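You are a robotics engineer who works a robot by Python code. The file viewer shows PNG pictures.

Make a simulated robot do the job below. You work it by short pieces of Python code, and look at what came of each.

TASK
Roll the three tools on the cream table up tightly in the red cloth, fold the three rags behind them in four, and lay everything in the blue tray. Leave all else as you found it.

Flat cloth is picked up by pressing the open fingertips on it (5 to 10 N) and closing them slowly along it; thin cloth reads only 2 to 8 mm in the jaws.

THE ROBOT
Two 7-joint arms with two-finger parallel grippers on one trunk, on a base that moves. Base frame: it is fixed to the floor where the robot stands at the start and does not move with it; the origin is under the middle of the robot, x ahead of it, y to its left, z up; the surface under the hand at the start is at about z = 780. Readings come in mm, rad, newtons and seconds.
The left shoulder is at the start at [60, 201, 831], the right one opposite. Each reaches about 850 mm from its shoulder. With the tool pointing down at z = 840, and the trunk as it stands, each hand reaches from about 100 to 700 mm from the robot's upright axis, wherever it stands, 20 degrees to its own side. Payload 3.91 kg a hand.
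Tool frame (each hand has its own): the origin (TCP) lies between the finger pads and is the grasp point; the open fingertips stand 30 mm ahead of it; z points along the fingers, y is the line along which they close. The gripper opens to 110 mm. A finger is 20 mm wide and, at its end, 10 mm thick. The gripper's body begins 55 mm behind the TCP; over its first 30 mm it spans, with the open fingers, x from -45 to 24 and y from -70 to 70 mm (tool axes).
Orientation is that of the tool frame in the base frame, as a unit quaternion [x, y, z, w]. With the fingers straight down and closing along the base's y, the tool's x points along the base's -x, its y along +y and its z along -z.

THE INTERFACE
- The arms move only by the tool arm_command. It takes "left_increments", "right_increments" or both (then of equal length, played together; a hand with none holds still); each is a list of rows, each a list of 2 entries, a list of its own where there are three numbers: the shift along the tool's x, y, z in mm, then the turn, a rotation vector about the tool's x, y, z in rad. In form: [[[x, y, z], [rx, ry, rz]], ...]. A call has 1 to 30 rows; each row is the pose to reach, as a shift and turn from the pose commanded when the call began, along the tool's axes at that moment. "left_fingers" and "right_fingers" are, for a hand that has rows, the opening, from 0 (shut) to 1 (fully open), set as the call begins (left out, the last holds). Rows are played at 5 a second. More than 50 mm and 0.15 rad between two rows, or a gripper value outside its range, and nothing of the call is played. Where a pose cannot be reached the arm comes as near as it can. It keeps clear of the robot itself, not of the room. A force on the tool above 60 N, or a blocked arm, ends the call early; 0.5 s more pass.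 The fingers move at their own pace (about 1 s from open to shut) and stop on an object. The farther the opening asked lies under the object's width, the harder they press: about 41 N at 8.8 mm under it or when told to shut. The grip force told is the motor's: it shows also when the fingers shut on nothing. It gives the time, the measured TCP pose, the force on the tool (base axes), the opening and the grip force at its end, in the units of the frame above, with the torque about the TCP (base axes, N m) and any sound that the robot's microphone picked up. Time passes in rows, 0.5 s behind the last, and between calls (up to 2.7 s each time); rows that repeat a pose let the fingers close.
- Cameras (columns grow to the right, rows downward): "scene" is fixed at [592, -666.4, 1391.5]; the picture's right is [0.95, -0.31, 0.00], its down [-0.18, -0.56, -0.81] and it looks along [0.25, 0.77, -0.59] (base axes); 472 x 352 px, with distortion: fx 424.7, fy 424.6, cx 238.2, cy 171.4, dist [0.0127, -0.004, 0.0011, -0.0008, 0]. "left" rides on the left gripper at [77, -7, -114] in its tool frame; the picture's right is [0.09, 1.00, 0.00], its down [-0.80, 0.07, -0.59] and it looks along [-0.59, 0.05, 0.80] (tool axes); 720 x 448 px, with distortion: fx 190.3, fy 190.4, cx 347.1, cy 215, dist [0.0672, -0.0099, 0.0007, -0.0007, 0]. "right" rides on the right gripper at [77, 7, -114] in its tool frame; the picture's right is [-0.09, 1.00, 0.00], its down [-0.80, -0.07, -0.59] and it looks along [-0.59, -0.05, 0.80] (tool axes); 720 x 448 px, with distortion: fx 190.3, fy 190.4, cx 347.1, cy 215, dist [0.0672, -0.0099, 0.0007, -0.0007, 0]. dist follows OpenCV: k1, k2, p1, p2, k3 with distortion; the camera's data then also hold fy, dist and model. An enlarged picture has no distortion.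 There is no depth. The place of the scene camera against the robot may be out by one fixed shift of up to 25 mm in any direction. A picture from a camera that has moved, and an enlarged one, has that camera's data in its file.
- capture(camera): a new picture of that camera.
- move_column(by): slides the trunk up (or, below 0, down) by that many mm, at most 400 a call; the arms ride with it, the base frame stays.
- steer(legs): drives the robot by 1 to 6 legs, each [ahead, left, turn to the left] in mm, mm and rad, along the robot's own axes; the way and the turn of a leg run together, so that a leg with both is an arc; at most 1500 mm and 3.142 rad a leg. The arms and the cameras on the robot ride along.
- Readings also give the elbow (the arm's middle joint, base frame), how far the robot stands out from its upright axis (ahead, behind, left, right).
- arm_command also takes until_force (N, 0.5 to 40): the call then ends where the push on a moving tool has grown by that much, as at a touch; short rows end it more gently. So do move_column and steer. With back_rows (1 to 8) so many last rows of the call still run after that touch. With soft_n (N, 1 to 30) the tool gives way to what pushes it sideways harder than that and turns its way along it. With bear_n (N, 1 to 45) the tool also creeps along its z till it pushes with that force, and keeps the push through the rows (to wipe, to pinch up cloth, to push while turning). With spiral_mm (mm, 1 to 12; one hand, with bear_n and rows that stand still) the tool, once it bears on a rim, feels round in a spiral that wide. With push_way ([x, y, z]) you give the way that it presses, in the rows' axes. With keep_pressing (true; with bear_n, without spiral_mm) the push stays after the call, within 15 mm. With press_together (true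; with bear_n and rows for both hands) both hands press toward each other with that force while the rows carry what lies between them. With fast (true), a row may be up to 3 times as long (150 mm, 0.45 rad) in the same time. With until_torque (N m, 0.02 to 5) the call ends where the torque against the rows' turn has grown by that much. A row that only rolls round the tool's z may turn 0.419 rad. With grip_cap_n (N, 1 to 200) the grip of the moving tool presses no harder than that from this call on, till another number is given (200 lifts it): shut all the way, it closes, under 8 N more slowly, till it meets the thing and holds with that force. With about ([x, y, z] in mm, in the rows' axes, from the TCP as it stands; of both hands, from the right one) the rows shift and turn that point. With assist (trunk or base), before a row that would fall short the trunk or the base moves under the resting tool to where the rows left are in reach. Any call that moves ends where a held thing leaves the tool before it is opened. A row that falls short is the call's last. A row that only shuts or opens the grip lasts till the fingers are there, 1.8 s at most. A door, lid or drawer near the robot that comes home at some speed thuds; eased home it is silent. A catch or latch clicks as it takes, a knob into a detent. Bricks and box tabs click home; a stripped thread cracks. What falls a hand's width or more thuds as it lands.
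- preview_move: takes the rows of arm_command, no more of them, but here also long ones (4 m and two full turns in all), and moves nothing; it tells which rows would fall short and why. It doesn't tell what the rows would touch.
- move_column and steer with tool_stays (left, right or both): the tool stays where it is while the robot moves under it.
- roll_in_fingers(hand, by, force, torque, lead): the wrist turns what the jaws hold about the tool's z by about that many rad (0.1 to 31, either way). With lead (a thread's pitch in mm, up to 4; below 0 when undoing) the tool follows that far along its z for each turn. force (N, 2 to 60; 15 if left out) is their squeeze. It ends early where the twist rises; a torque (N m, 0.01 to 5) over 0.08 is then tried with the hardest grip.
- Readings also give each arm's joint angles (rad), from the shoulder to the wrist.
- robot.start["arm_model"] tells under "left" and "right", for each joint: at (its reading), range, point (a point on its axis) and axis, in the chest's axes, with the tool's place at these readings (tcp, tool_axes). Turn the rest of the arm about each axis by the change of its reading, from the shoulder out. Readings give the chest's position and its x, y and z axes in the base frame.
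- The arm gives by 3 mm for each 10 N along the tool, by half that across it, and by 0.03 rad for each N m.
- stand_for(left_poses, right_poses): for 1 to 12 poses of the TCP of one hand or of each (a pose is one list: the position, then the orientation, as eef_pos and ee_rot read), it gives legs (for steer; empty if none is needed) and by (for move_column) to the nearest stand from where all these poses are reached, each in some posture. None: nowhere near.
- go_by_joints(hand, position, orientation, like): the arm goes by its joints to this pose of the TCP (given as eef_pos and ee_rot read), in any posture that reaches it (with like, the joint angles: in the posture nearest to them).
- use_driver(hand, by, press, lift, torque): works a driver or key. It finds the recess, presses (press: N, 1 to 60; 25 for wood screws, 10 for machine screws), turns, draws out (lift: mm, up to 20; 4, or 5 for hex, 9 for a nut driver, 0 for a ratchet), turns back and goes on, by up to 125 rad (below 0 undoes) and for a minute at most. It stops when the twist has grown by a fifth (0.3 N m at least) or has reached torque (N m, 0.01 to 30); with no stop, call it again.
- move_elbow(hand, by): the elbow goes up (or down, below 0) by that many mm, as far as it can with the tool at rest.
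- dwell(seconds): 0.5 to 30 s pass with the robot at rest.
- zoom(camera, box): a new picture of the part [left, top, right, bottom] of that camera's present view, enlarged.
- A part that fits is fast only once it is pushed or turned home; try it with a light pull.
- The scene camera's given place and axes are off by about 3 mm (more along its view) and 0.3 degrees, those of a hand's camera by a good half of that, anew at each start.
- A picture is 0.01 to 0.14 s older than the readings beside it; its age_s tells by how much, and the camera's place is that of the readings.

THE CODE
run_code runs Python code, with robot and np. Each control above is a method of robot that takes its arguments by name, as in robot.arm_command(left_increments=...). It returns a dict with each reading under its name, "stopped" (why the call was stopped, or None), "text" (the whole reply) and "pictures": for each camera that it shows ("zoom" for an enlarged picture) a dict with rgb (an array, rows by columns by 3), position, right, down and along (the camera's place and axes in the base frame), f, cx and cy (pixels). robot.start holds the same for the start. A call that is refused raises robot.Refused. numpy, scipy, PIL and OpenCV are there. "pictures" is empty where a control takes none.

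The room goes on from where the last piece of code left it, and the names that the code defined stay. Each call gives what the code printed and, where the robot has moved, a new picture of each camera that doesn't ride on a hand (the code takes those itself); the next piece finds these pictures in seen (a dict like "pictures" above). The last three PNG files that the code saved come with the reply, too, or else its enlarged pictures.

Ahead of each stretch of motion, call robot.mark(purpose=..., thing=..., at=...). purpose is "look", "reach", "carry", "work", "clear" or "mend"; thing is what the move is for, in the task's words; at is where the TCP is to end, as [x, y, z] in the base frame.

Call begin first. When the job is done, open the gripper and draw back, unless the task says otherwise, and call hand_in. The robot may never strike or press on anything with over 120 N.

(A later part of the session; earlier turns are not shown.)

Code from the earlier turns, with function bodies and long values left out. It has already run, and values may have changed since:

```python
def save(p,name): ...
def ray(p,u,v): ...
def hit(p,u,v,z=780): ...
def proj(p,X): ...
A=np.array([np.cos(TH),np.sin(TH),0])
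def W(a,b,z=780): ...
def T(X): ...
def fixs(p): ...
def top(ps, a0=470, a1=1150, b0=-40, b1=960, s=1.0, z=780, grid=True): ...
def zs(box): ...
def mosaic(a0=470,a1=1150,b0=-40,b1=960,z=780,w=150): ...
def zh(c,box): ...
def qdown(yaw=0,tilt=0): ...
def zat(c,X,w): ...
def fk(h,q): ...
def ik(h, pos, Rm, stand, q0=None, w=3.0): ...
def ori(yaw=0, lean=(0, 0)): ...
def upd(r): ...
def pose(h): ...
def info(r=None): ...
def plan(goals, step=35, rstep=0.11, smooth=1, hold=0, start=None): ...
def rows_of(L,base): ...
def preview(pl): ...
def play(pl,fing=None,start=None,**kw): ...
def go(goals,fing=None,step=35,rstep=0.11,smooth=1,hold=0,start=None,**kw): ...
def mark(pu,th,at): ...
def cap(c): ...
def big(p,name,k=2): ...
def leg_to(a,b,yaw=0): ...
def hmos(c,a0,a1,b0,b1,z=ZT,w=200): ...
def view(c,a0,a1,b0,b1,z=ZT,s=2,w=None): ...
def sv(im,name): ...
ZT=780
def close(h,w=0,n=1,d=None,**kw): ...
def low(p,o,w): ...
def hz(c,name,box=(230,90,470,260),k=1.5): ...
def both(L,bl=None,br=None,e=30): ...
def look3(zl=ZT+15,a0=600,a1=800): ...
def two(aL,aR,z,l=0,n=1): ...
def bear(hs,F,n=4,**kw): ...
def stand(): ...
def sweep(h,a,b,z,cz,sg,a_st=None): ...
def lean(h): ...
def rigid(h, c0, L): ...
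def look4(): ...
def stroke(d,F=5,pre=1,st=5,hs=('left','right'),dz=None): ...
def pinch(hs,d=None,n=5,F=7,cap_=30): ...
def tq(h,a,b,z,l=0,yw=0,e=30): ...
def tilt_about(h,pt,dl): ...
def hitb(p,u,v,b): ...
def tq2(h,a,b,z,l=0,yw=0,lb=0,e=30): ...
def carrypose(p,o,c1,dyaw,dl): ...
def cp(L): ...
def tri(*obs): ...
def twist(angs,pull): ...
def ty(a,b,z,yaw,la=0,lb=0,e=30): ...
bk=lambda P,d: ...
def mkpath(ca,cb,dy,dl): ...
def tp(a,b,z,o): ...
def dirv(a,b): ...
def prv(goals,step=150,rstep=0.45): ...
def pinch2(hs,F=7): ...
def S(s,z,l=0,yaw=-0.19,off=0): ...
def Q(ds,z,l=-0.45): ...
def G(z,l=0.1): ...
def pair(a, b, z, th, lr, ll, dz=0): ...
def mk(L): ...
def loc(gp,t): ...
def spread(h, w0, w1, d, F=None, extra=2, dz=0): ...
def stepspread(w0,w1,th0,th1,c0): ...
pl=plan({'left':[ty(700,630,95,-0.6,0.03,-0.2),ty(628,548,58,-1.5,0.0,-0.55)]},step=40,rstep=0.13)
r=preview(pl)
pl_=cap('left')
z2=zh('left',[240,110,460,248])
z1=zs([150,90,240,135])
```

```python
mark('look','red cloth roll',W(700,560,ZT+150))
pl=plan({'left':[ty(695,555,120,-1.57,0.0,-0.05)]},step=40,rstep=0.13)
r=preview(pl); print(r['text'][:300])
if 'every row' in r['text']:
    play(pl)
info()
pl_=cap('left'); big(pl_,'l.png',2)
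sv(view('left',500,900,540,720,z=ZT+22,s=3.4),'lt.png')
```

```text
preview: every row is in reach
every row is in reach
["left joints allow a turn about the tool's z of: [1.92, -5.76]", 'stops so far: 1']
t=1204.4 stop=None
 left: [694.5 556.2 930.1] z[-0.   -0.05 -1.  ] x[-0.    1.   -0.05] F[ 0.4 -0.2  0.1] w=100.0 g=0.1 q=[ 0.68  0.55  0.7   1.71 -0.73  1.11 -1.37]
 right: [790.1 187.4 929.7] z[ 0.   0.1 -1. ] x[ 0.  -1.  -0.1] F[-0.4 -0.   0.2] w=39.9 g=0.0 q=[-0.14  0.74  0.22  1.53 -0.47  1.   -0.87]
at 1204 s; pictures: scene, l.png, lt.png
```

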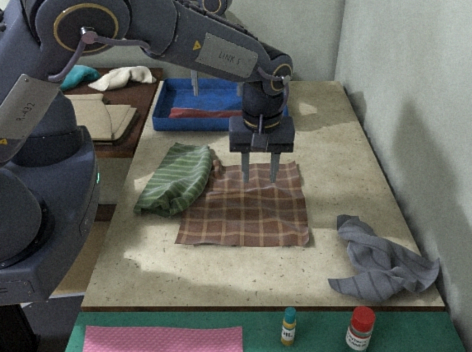

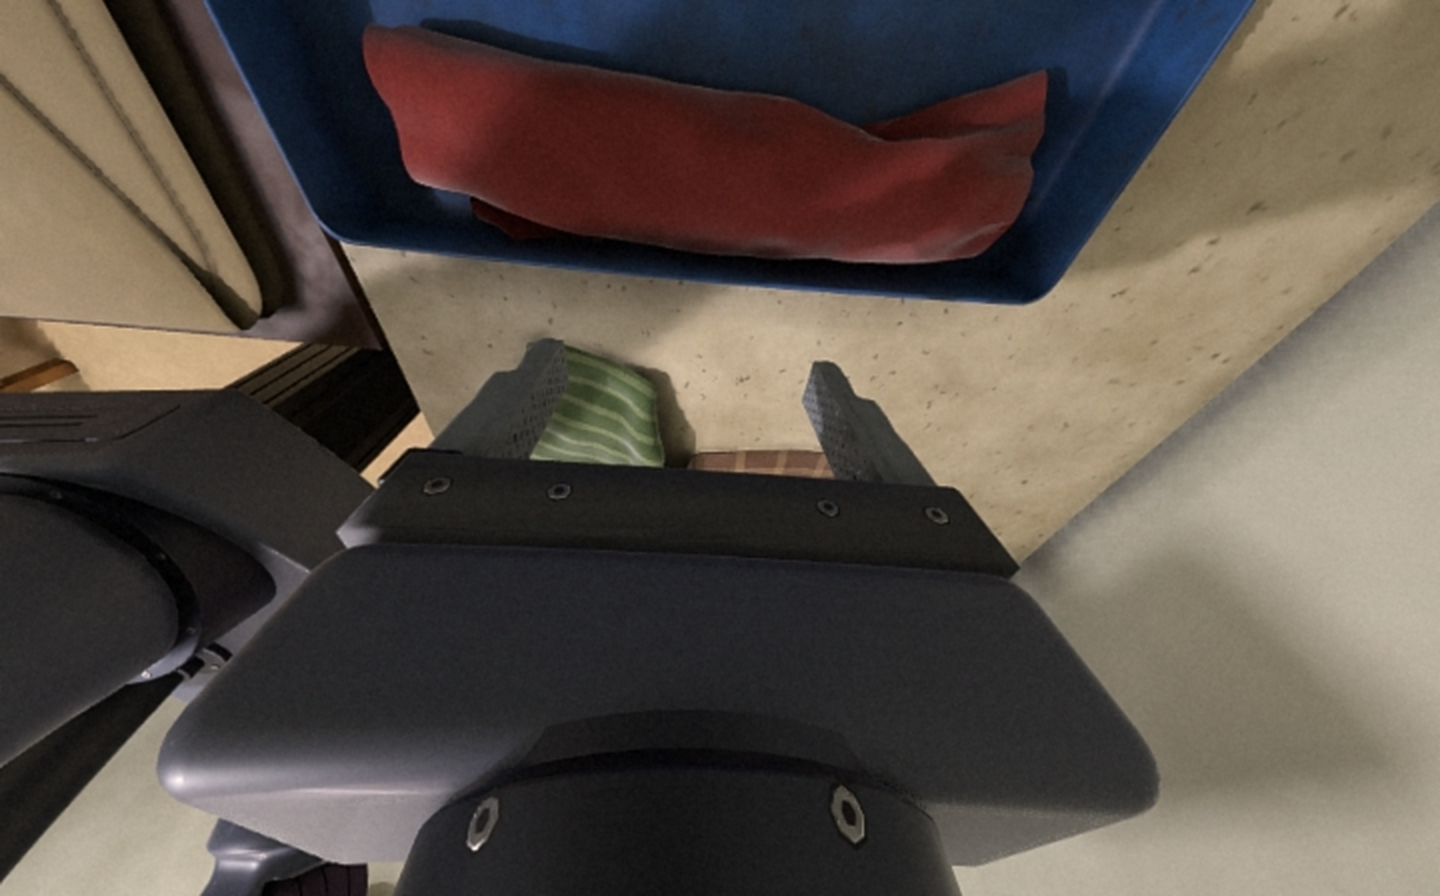

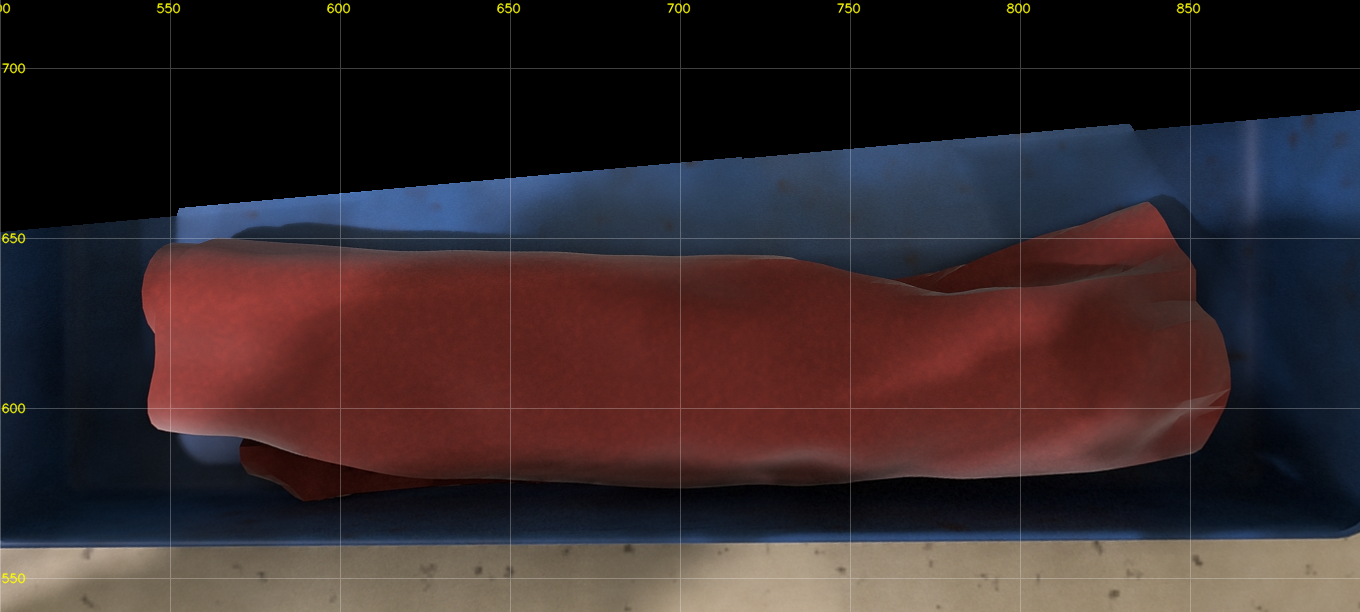

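```python
mark('mend','red cloth roll',W(620,638,ZT+40))
pl=plan({'left':[ty(635,660,85,-1.57,0.0,0.0),ty(622,672,40,-1.57,0,0),ty(622,670,10,-1.57,0,0)+(2,)]},step=40,rstep=0.13)
r=preview(pl); print(r['text'][:300])
if 'every row' in r['text']:
    play(pl,fing={'left':60})
    r=go({'left':[ty(622,634,10,-1.57,0,0)+(6,)]},until_force=3)
info()
z1=zs([150,90,240,135]); big(z1,'z1.png',3)
pl_=cap('left'); big(pl_,'l.png',2)
```

```text
preview: every row is in reach
every row is in reach
["left joints allow a turn about the tool's z of: [1.571, -6.109]", 'stops so far: 1']
STOPPED stopped in row 8 (left hand): the force on the tool changed by as much as was asked; the commanded pose now lies on the row's line, as far along as the tool got
["left joints allow a turn about the tool's z of: [1.745, -6.109]", 'stops so far: 1', "stopped in row 8 (left hand): the force on the tool changed by as much as was asked; the commanded pose now lies on the row's line, as far along as the tool got"]
t=1209.3 stop=stopped in row 8 (left hand): the force on the tool changed by as much as was asked; the commanded pose now lies on the row's line, as far along as the tool got
 left: [622.3 635.3 820.3] z[ 0.  0. -1.] x[-0.  1.  0.] F[-0.5  2.   0.2] w=59.8 g=0.1 q=[ 0.91  0.62  0.55  1.88 -0.95  0.79 -1.44]
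 right: [789.9 187.8 929.7] z[-0.   0.1 -1. ] x[ 0.  -1.  -0.1] F[-0.4 -0.1  0.5] w=39.9 g=0.2 q=[-0.14  0.74  0.22  1.53 -0.47  1.   -0.87]
at 1210 s; pictures: scene, z1.png, l.png
```

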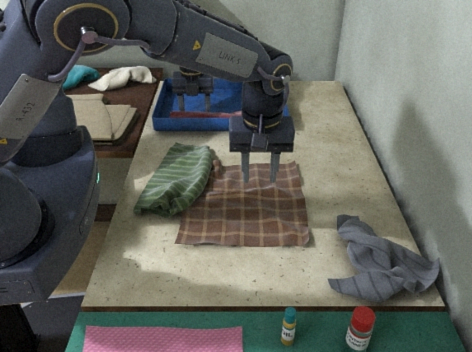

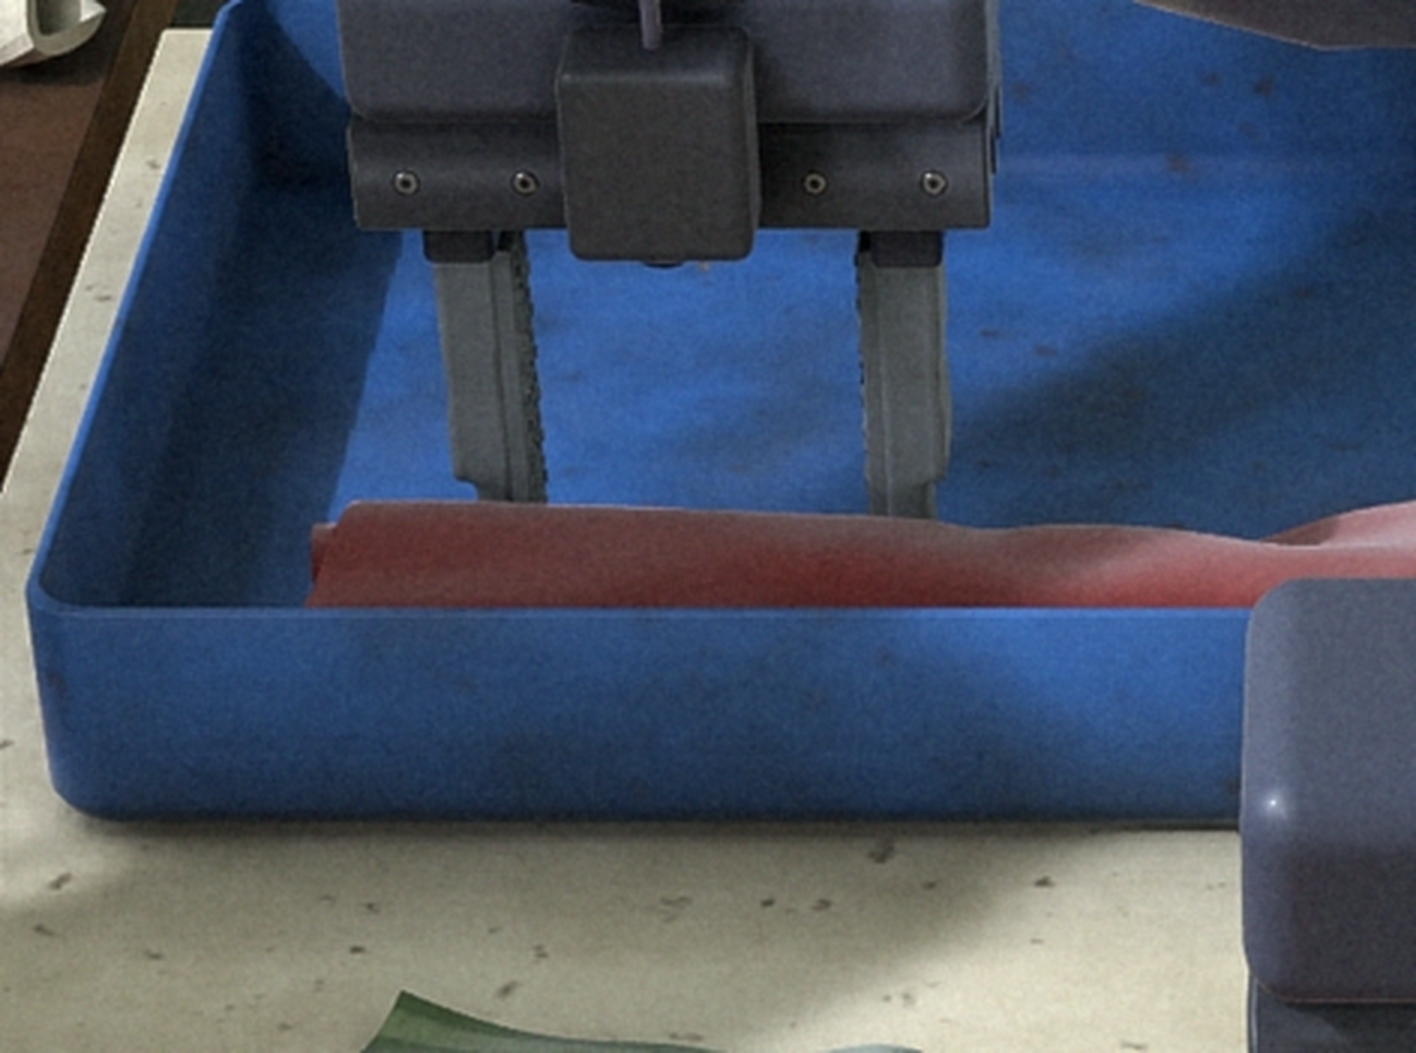

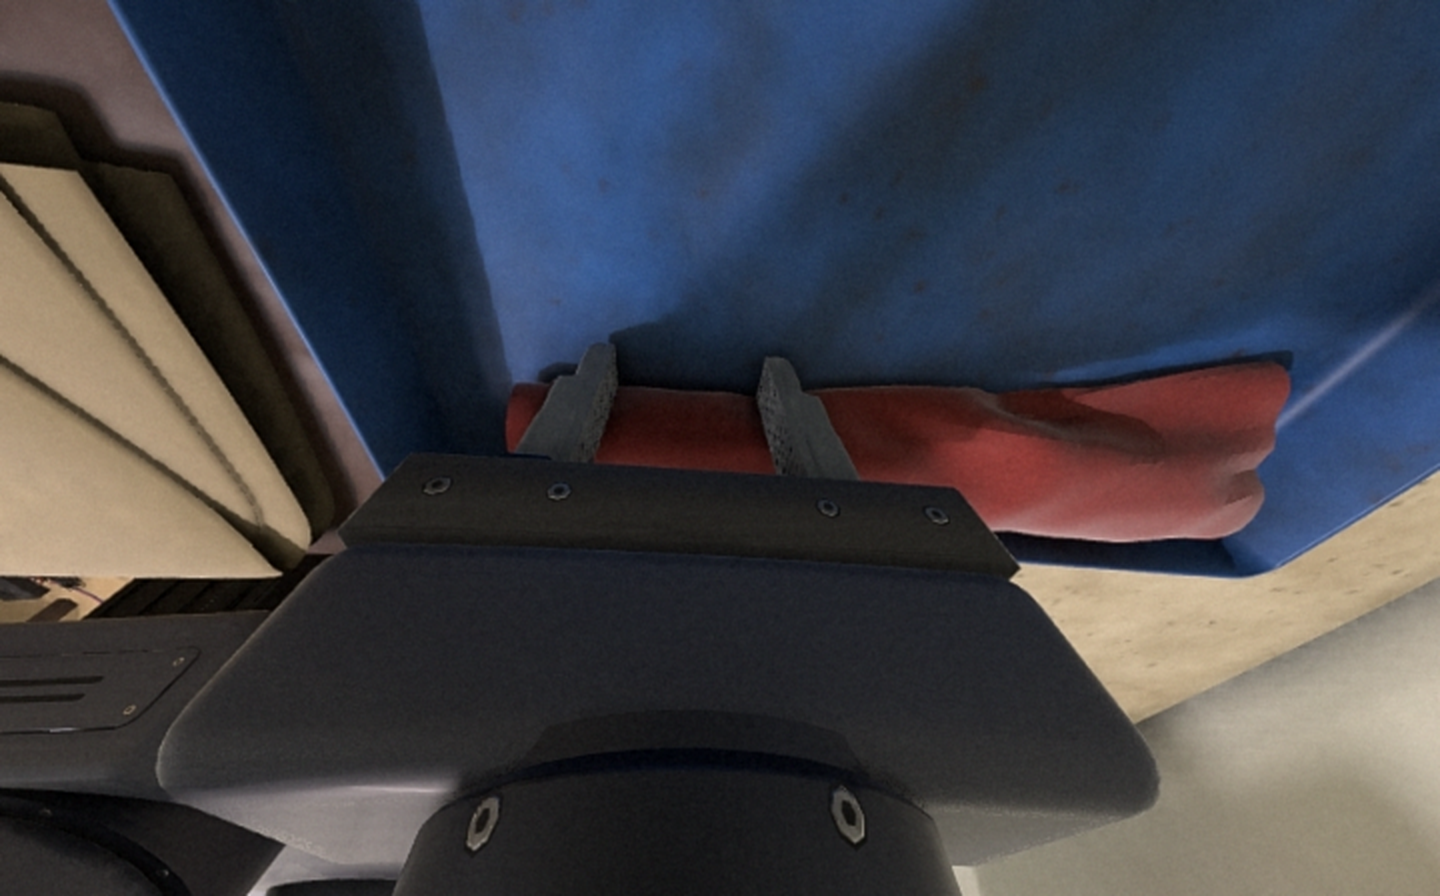

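```python
z2=zh('left',[470,160,680,291]); big(z2,'z2.png',2)
sv(view('left',680,900,560,700,z=ZT+15,s=5),'lt.png')
```

```text
at 1210 s; pictures: z2.png, lt.png
```

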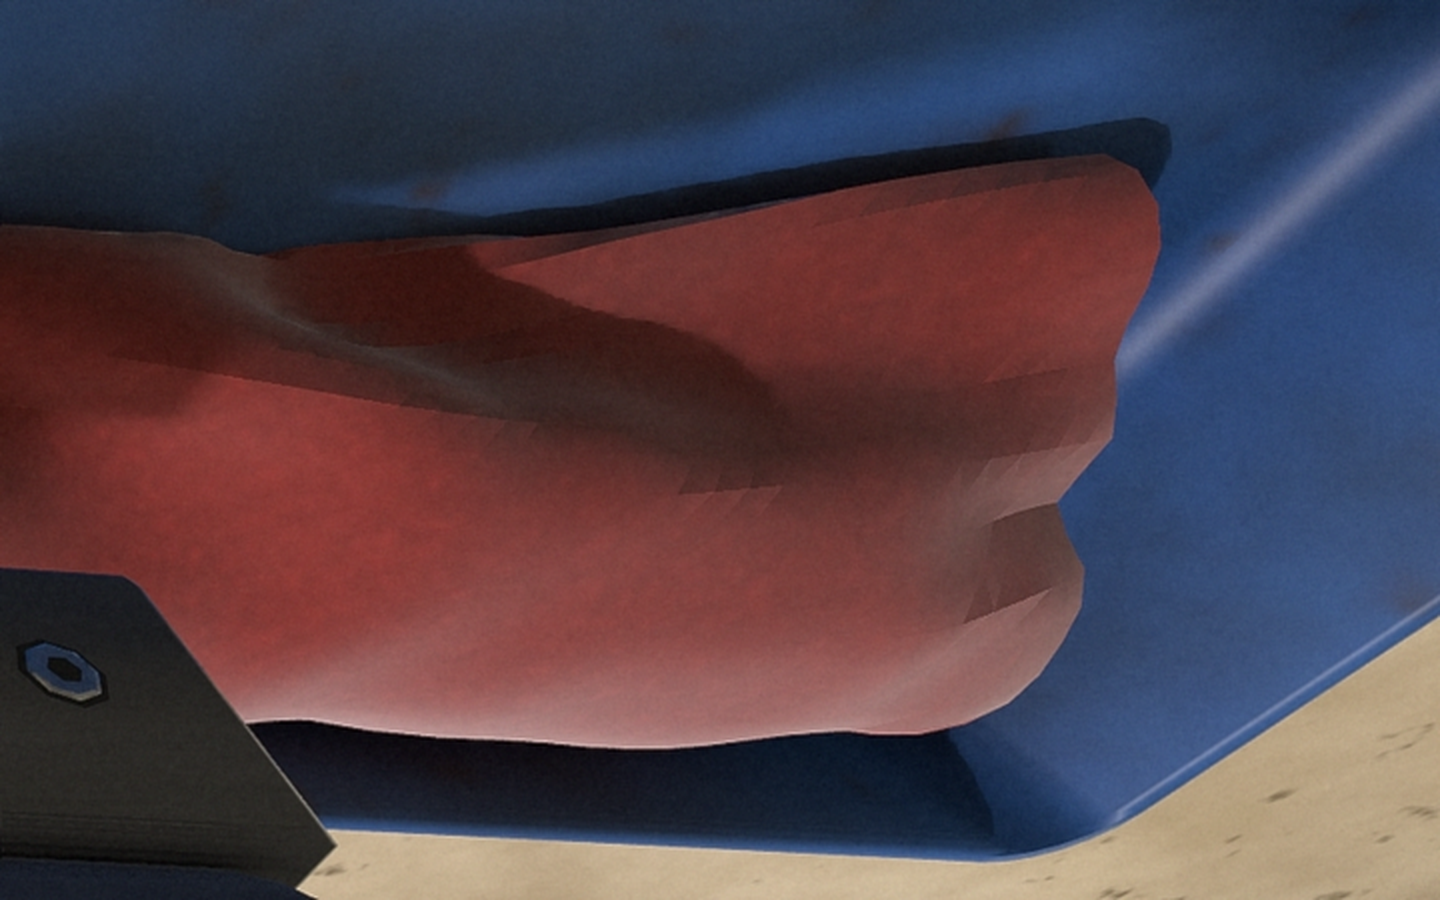

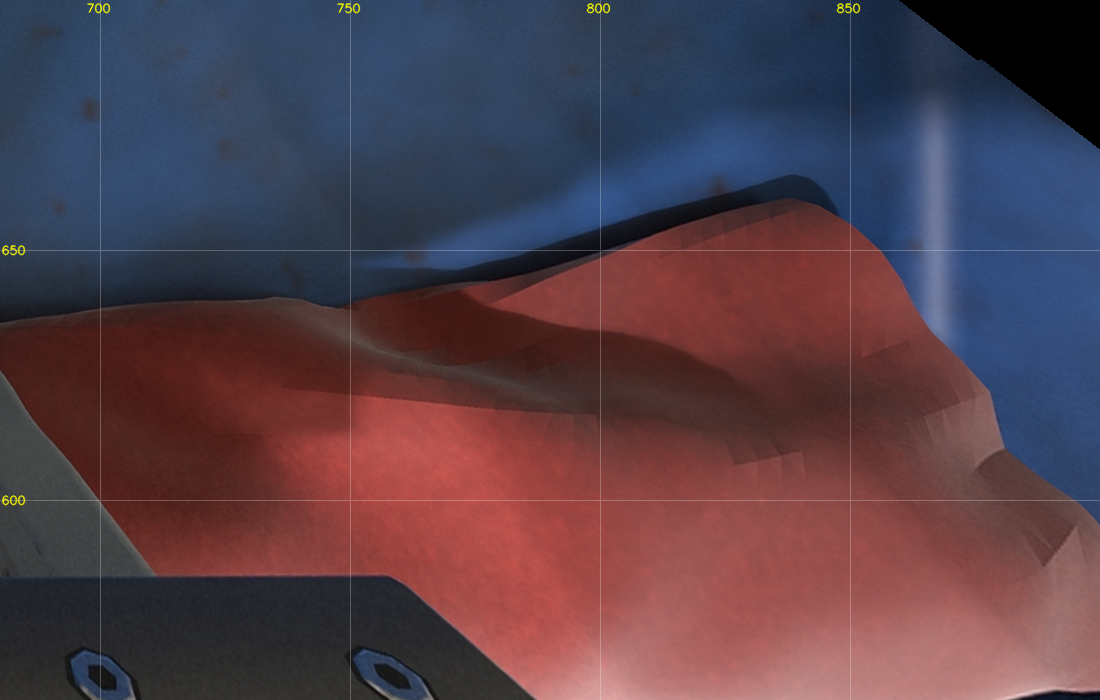

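```python
mark('mend','red cloth roll',W(820,638,ZT+38))
pl=plan({'left':[ty(624,660,12,-1.57,0.0,0.0)+(2,),ty(720,680,22,-1.5,0.03,0),ty(818,684,14,-1.45,0.05,0),ty(820,680,8,-1.45,0.05,0)+(2,)]},step=45,rstep=0.13)
r=preview(pl); print(r['text'][:300])
if 'every row' in r['text']:
    play(pl,fing={'left':24})
    r=go({'left':[ty(822,634,8,-1.57,0.05,0)+(7,)]},until_force=3)
info()
pl_=cap('left'); big(pl_,'l.png',2)
```

```text
preview: every row is in reach
every row is in reach
["left joints allow a turn about the tool's z of: [1.571, -5.236]", 'stops so far: 1']
["left joints allow a turn about the tool's z of: [1.571, -5.411]", 'stops so far: 1']
t=1215.0 stop=None
 left: [820.7 634.  817.9] z[ 0.05  0.   -1.  ] x[0. 1. 0.] F[-0.1  0.3  0. ] w=23.7 g=0.0 q=[ 0.56  1.02  0.55  1.14 -0.9   1.09 -1.54]
 right: [790.  187.5 929.7] z[ 0.   0.1 -1. ] x[ 0.  -1.  -0.1] F[-0.  -0.3  0.5] w=39.9 g=0.0 q=[-0.14  0.74  0.22  1.53 -0.47  1.   -0.87]
at 1215 s; pictures: scene, l.png
```

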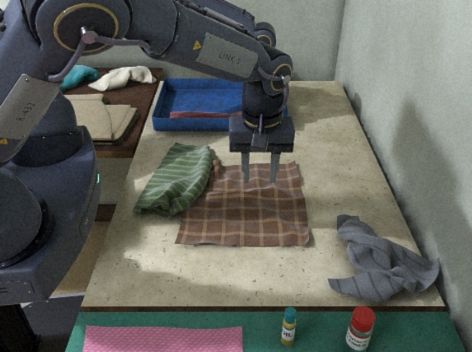

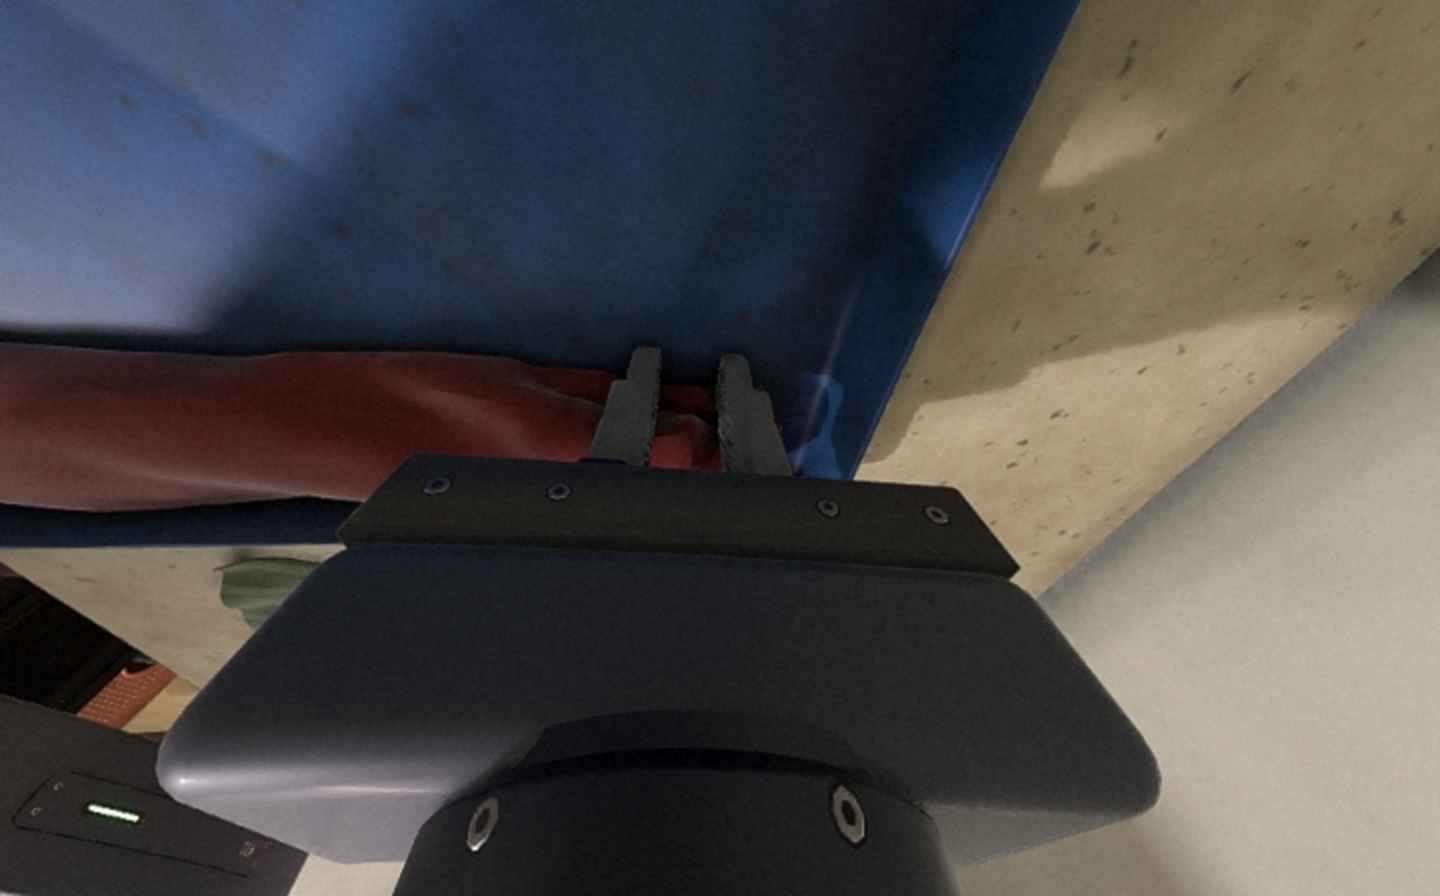

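```python
mark('clear','red cloth roll',W(700,550,ZT+150))
pl=plan({'left':[ty(822,655,12,-1.57,0.05,0.0)+(2,),ty(812,655,75,-1.57,0.05,0)+(2,),ty(700,565,120,-1.5,0.03,-0.03)]},step=45,rstep=0.13)
r=preview(pl); print(r['text'][:300])
if 'every row' in r['text']:
    play(pl)
info()
sv(view('left',500,900,540,700,z=ZT+22,s=3.4),'lt.png')
z1=zs([125,175,205,235]); big(z1,'z1.png',2)
z2=zh('right',[410,130,590,242]); big(z2,'z2.png',2)
```

```text
preview: every row is in reach
every row is in reach
["left joints allow a turn about the tool's z of: [1.92, -5.76]", 'stops so far: 1']
t=1217.5 stop=None
 left: [698.8 565.7 929.9] z[ 0.03 -0.02 -1.  ] x[-0.07  1.   -0.03] F[ 0.1 -0.2 -0.2] w=23.7 g=0.1 q=[ 0.67  0.53  0.66  1.72 -0.74  1.06 -1.32]
 right: [790.2 187.4 929.6] z[ 0.   0.1 -1. ] x[ 0.  -1.  -0.1] F[-0.2 -0.4  0.2] w=39.9 g=0.1 q=[-0.14  0.74  0.22  1.53 -0.47  1.   -0.87]
at 1218 s; pictures: scene, lt.png, z1.png, z2.png
```

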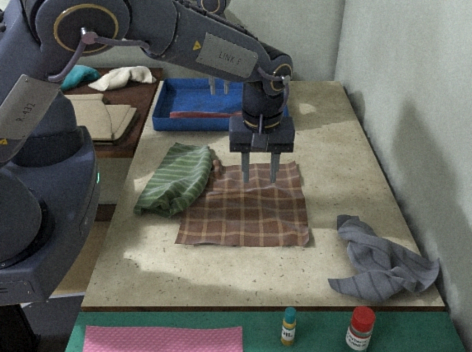

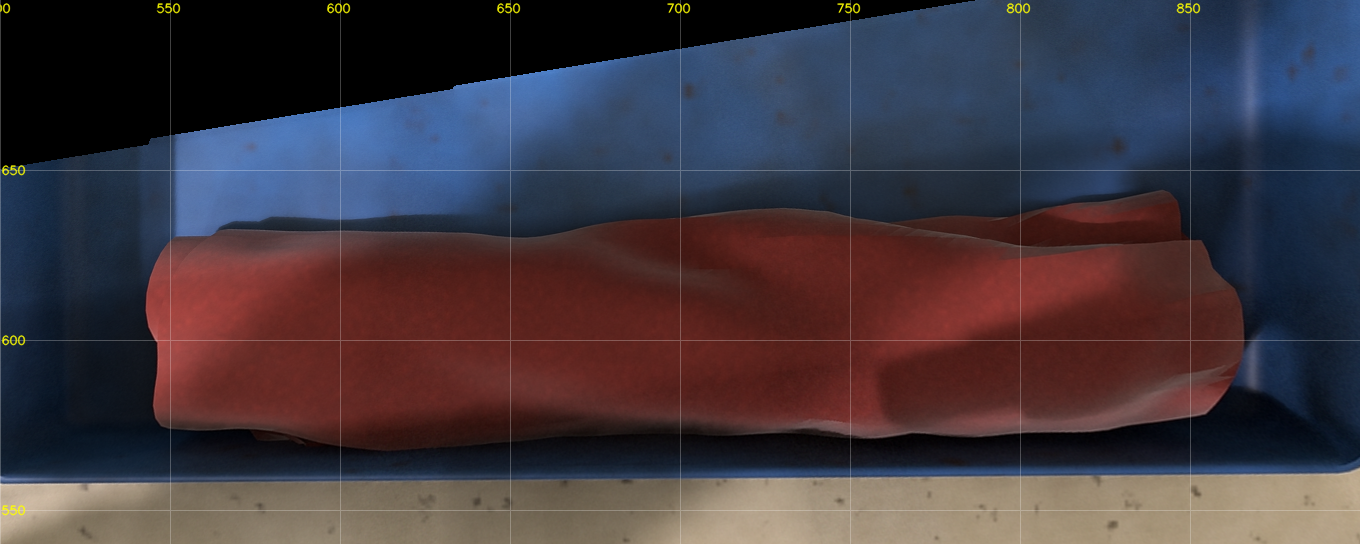

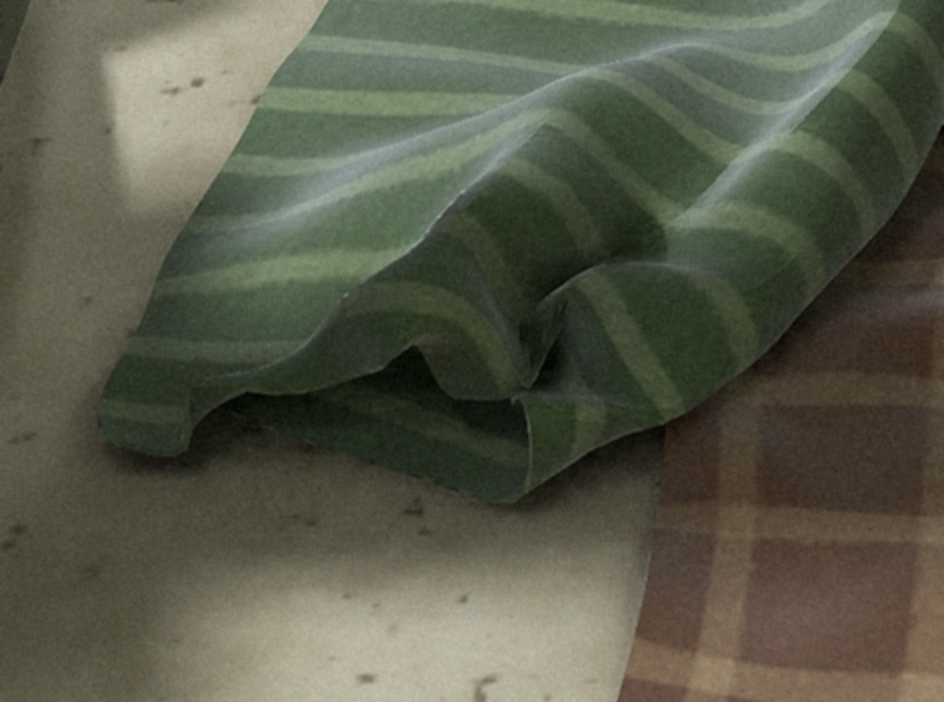

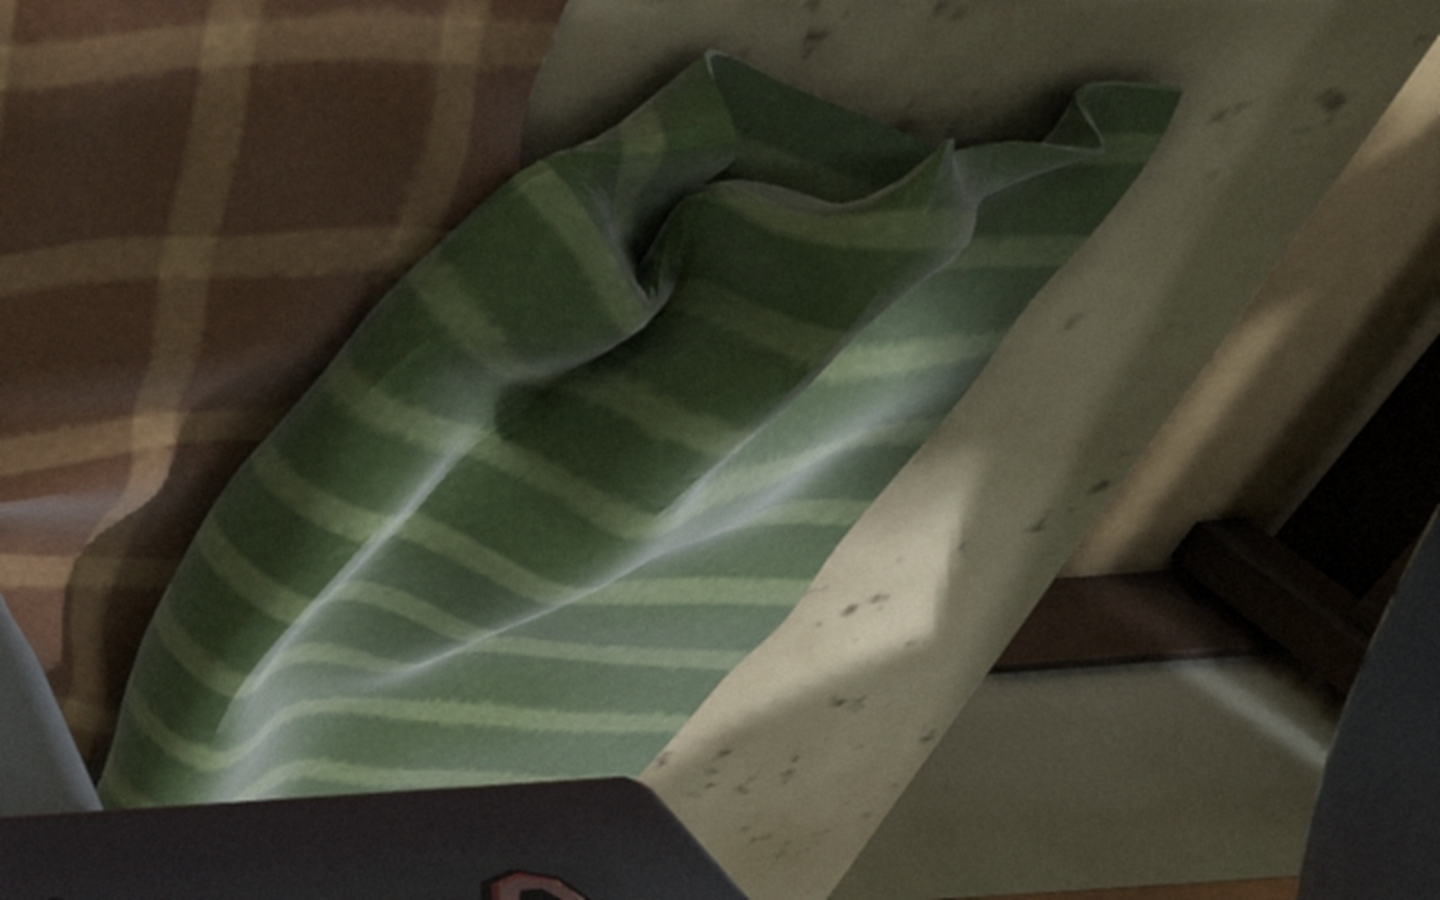

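```python
for n,(a_,b_) in dict(peak=((415,345),(950,145)),sb=((515,500),(712,52)),st=((520,400),(735,150)),val=((455,398),(840,205)),cor=((100,440),(1182,92)),p2=((195,388),(1100,145)),ridge=((545,120),(655,530))).items():
    print(n,tri((z1,a_[0]/2,a_[1]/2),(z2,b_[0]/2,b_[1]/2)))
```

```text
peak (array([589.3, 208.6,  41.3]), array([0., 0.]))
sb (array([603.7, 206.9,   6.2]), array([0., 0.]))
st (array([604.9, 216.4,  21.6]), array([0.1, 0.1]))
val (array([589.8, 222.8,  22.1]), array([4.8, 4.8]))
cor (array([527.3, 219. ,   9.6]), array([0.3, 0.3]))
p2 (array([545.3, 222. ,  19.4]), array([0.3, 0.3]))
ridge (array([602.9, 277.5,  38.4]), array([0.6, 0.6]))
at 1218 s; pictures: none, as the robot has not moved
```

```python
def tyf(a,b,z,yaw,la,lb,w,side):
    # pose such that the tip of one finger (side=-1: the one toward -a) is at (a,b,z)
    p0=ty(a,b,z,yaw,la,lb)
    Rm=p0[1] if isinstance(p0[1],np.ndarray) and p0[1].shape==(3,3) else p0[1].as_matrix()
    y=Rm[:,1]
    if y@A*side<0: y=-y
    return (p0[0]-y*(w/2+5),p0[1])
print(type(ty(600,200,10,0)[0]),type(ty(600,200,10,0)[1]))
mark('mend','green rag',W(541,270,ZT+36))
gR=lambda a,b,z: tyf(a,b,z,1.42,0.33,0.6,50,-1)
pl=plan({'left':[ty(600,400,100,-1.57,0.03,-0.4),ty(543,275,55,-1.57,0.03,-0.6),ty(541,259,13,-1.57,0.03,-0.6)+(3,)],
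         'right':[ty(720,170,100,1.5,0.2,0.4),gR(600,215,70),gR(600,222,52)+(3,)]},step=40)
r=preview(pl); print(r['text'][:400])
```

```text
<class 'numpy.ndarray'> <class 'scipy.spatial.transform._rotation.Rotation'>
preview: every row is in reach
every row is in reach
at 1218 s; pictures: scene
```

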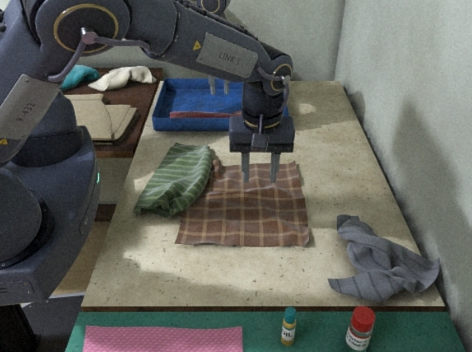

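```python
play(pl,fing={'left':0,'right':50})
bear(['left'],4,3,keep_pressing=True)
info()
z1=zs([115,160,225,242]); big(z1,'z1.png',2)
pr=cap('right'); big(pr,'r.png',2)
z2=zh('right',[290,110,470,222]); big(z2,'z2.png',2)
```

```text
["left joints allow a turn about the tool's z of: [4.189, -6.283]", "right joints allow a turn about the tool's z of: [6.109, -3.491]", 'stops so far: 1']
t=1222.1 stop=None
 left: [540.9 273.8 817.3] z[ 0.03 -0.57 -0.82] x[ 0.    0.82 -0.57] F[0.1 0.1 0. ] w=0.0 g=32.1 q=[ 0.22  0.8   0.35  2.42 -0.66 -0.01 -0.98]
 right: [619.  198.2 862.1] z[ 0.3   0.55 -0.78] x[-0.05 -0.8  -0.59] F[0.4 0.5 1.3] w=50.0 g=0.1 q=[-0.16  0.61  0.04  2.48 -0.33 -0.39 -0.84]
at 1222 s; pictures: scene, z1.png, r.png, z2.png
```

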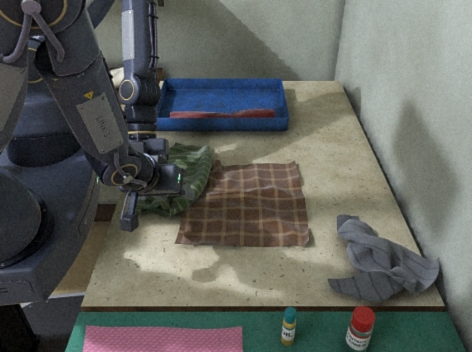

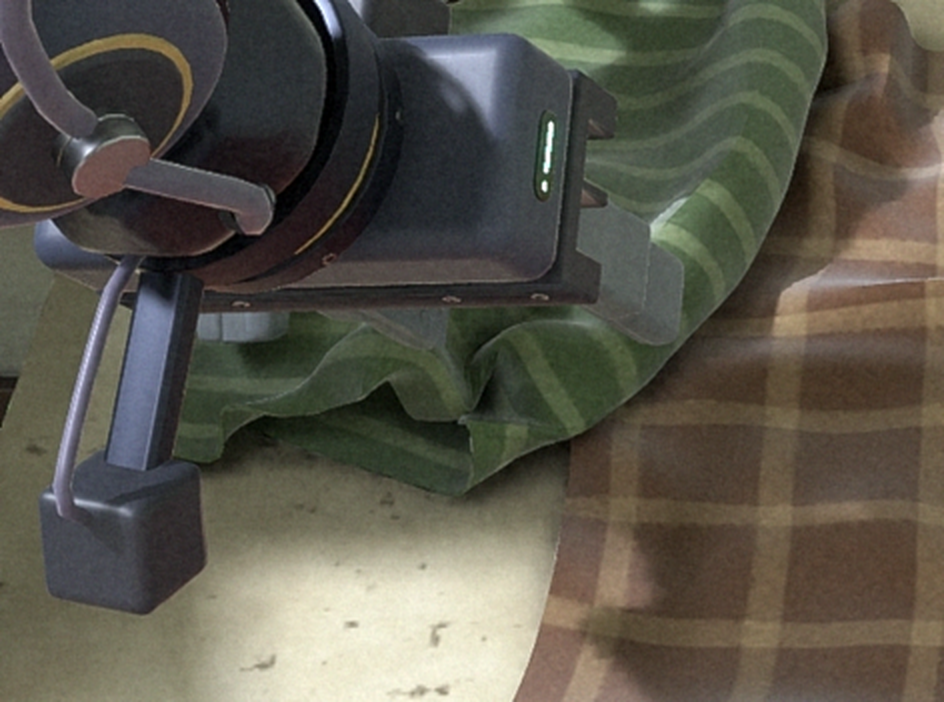

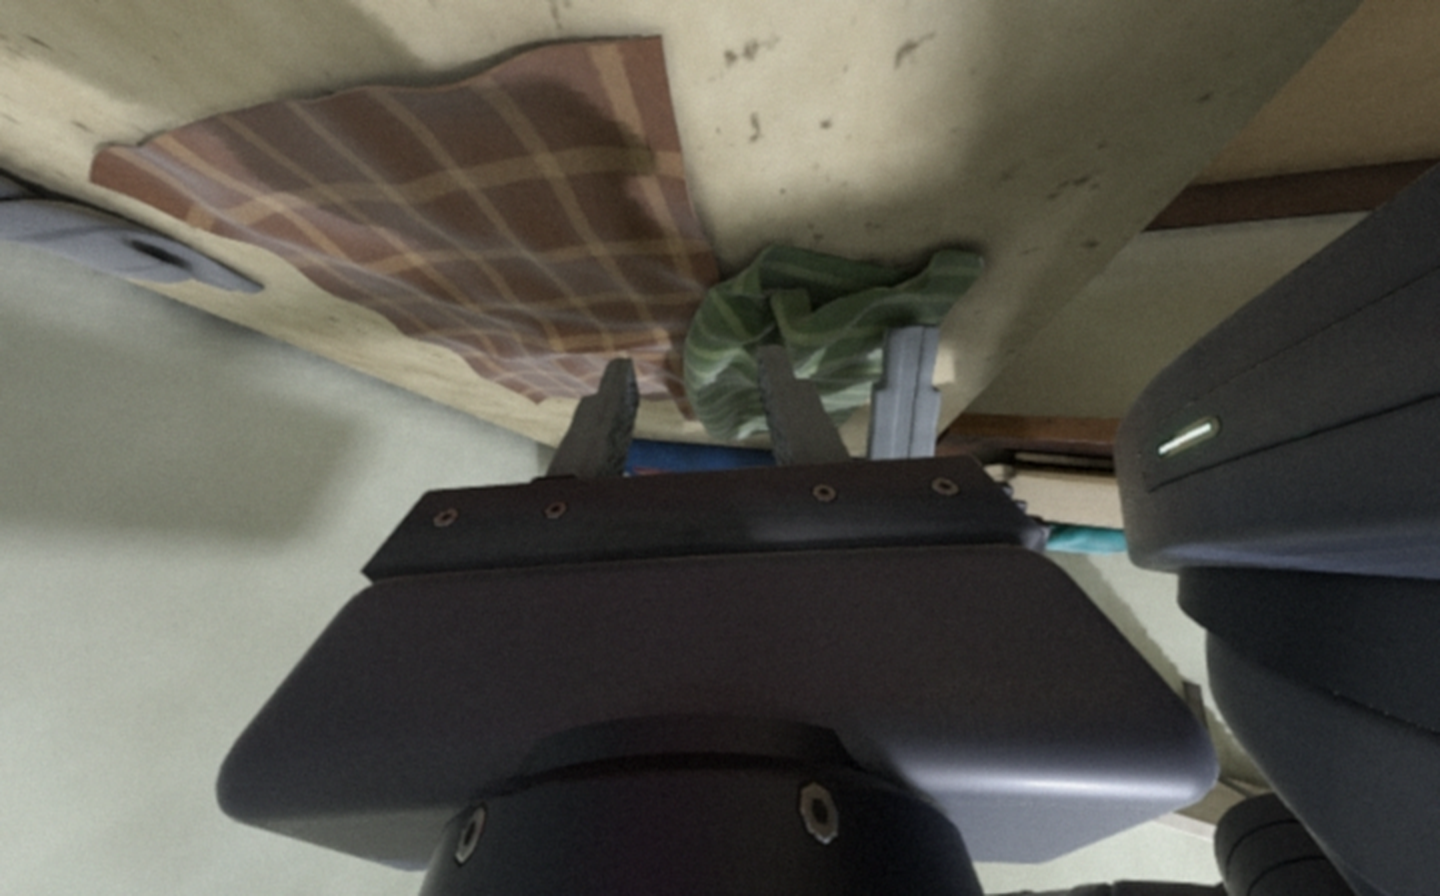

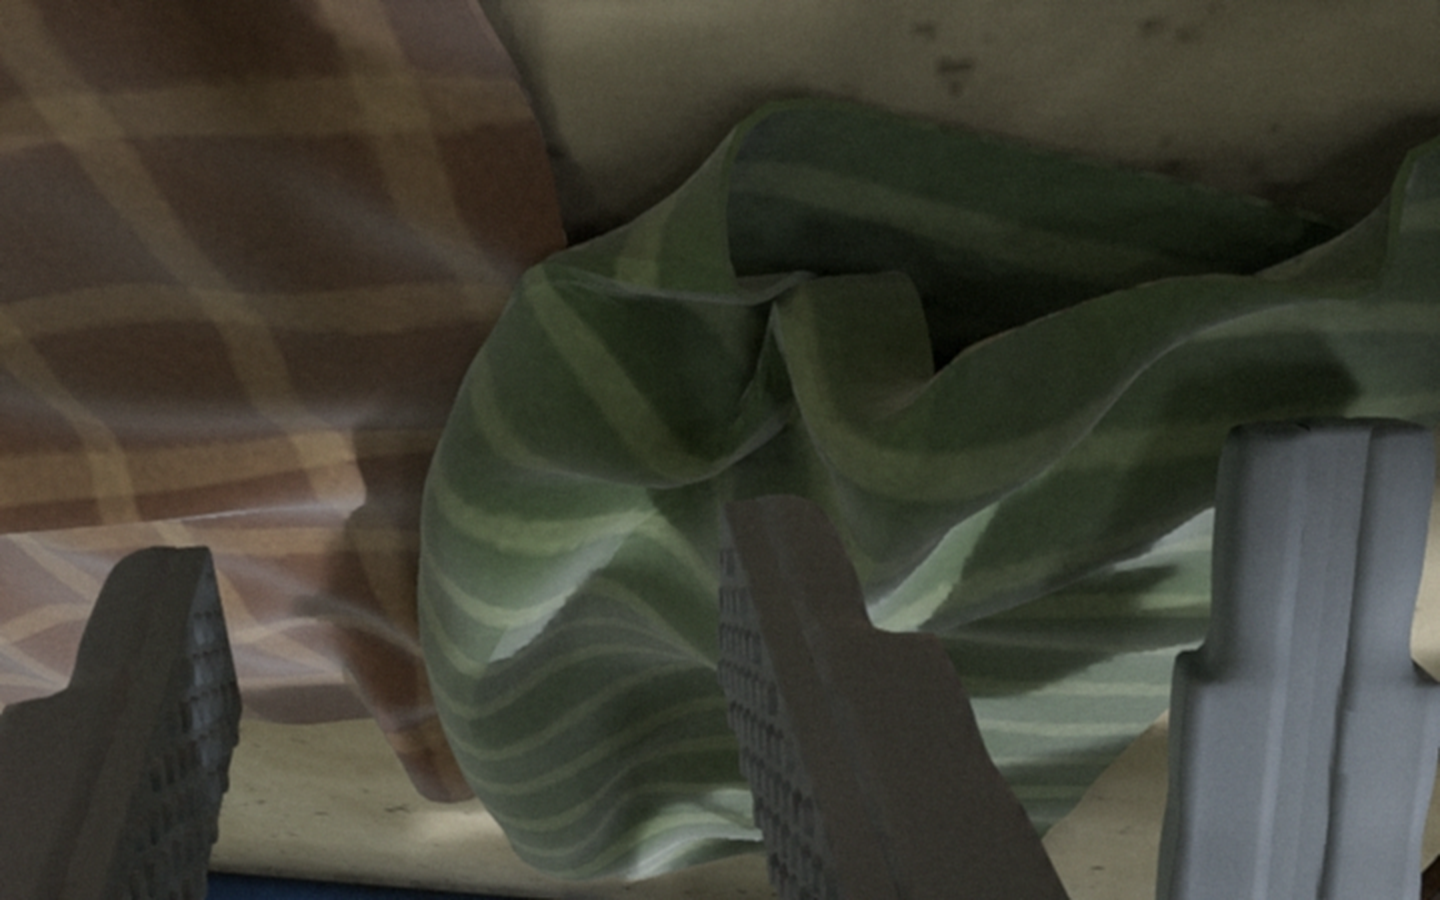

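```python
go({'left':[ty(541,259,8.5,-1.57,0.03,-0.6)+(3,)],'right':[gR(601,224,30)+(1,),gR(601,226,13)+(2,)]})
bear(['left'],5,4,keep_pressing=True)
info()
z2=zh('right',[290,110,470,222]); big(z2,'z2.png',2)
```

```text
["left joints allow a turn about the tool's z of: [2.793, -6.283]", "right joints allow a turn about the tool's z of: [6.109, -3.491]", 'stops so far: 1']
t=1224.5 stop=None
 left: [540.2 275.4 812.7] z[ 0.03 -0.56 -0.82] x[ 0.01  0.83 -0.56] F[0.6 0.5 4.7] w=0.0 g=31.7 q=[ 0.21  0.81  0.33  2.41 -0.67 -0.02 -0.99]
 right: [620.6 200.8 839.8] z[ 0.31  0.55 -0.77] x[-0.05 -0.8  -0.59] F[0.2 0.5 1.5] w=50.0 g=0.1 q=[-0.17  0.72  0.    2.46 -0.32 -0.48 -0.88]
at 1225 s; pictures: scene, z2.png
```

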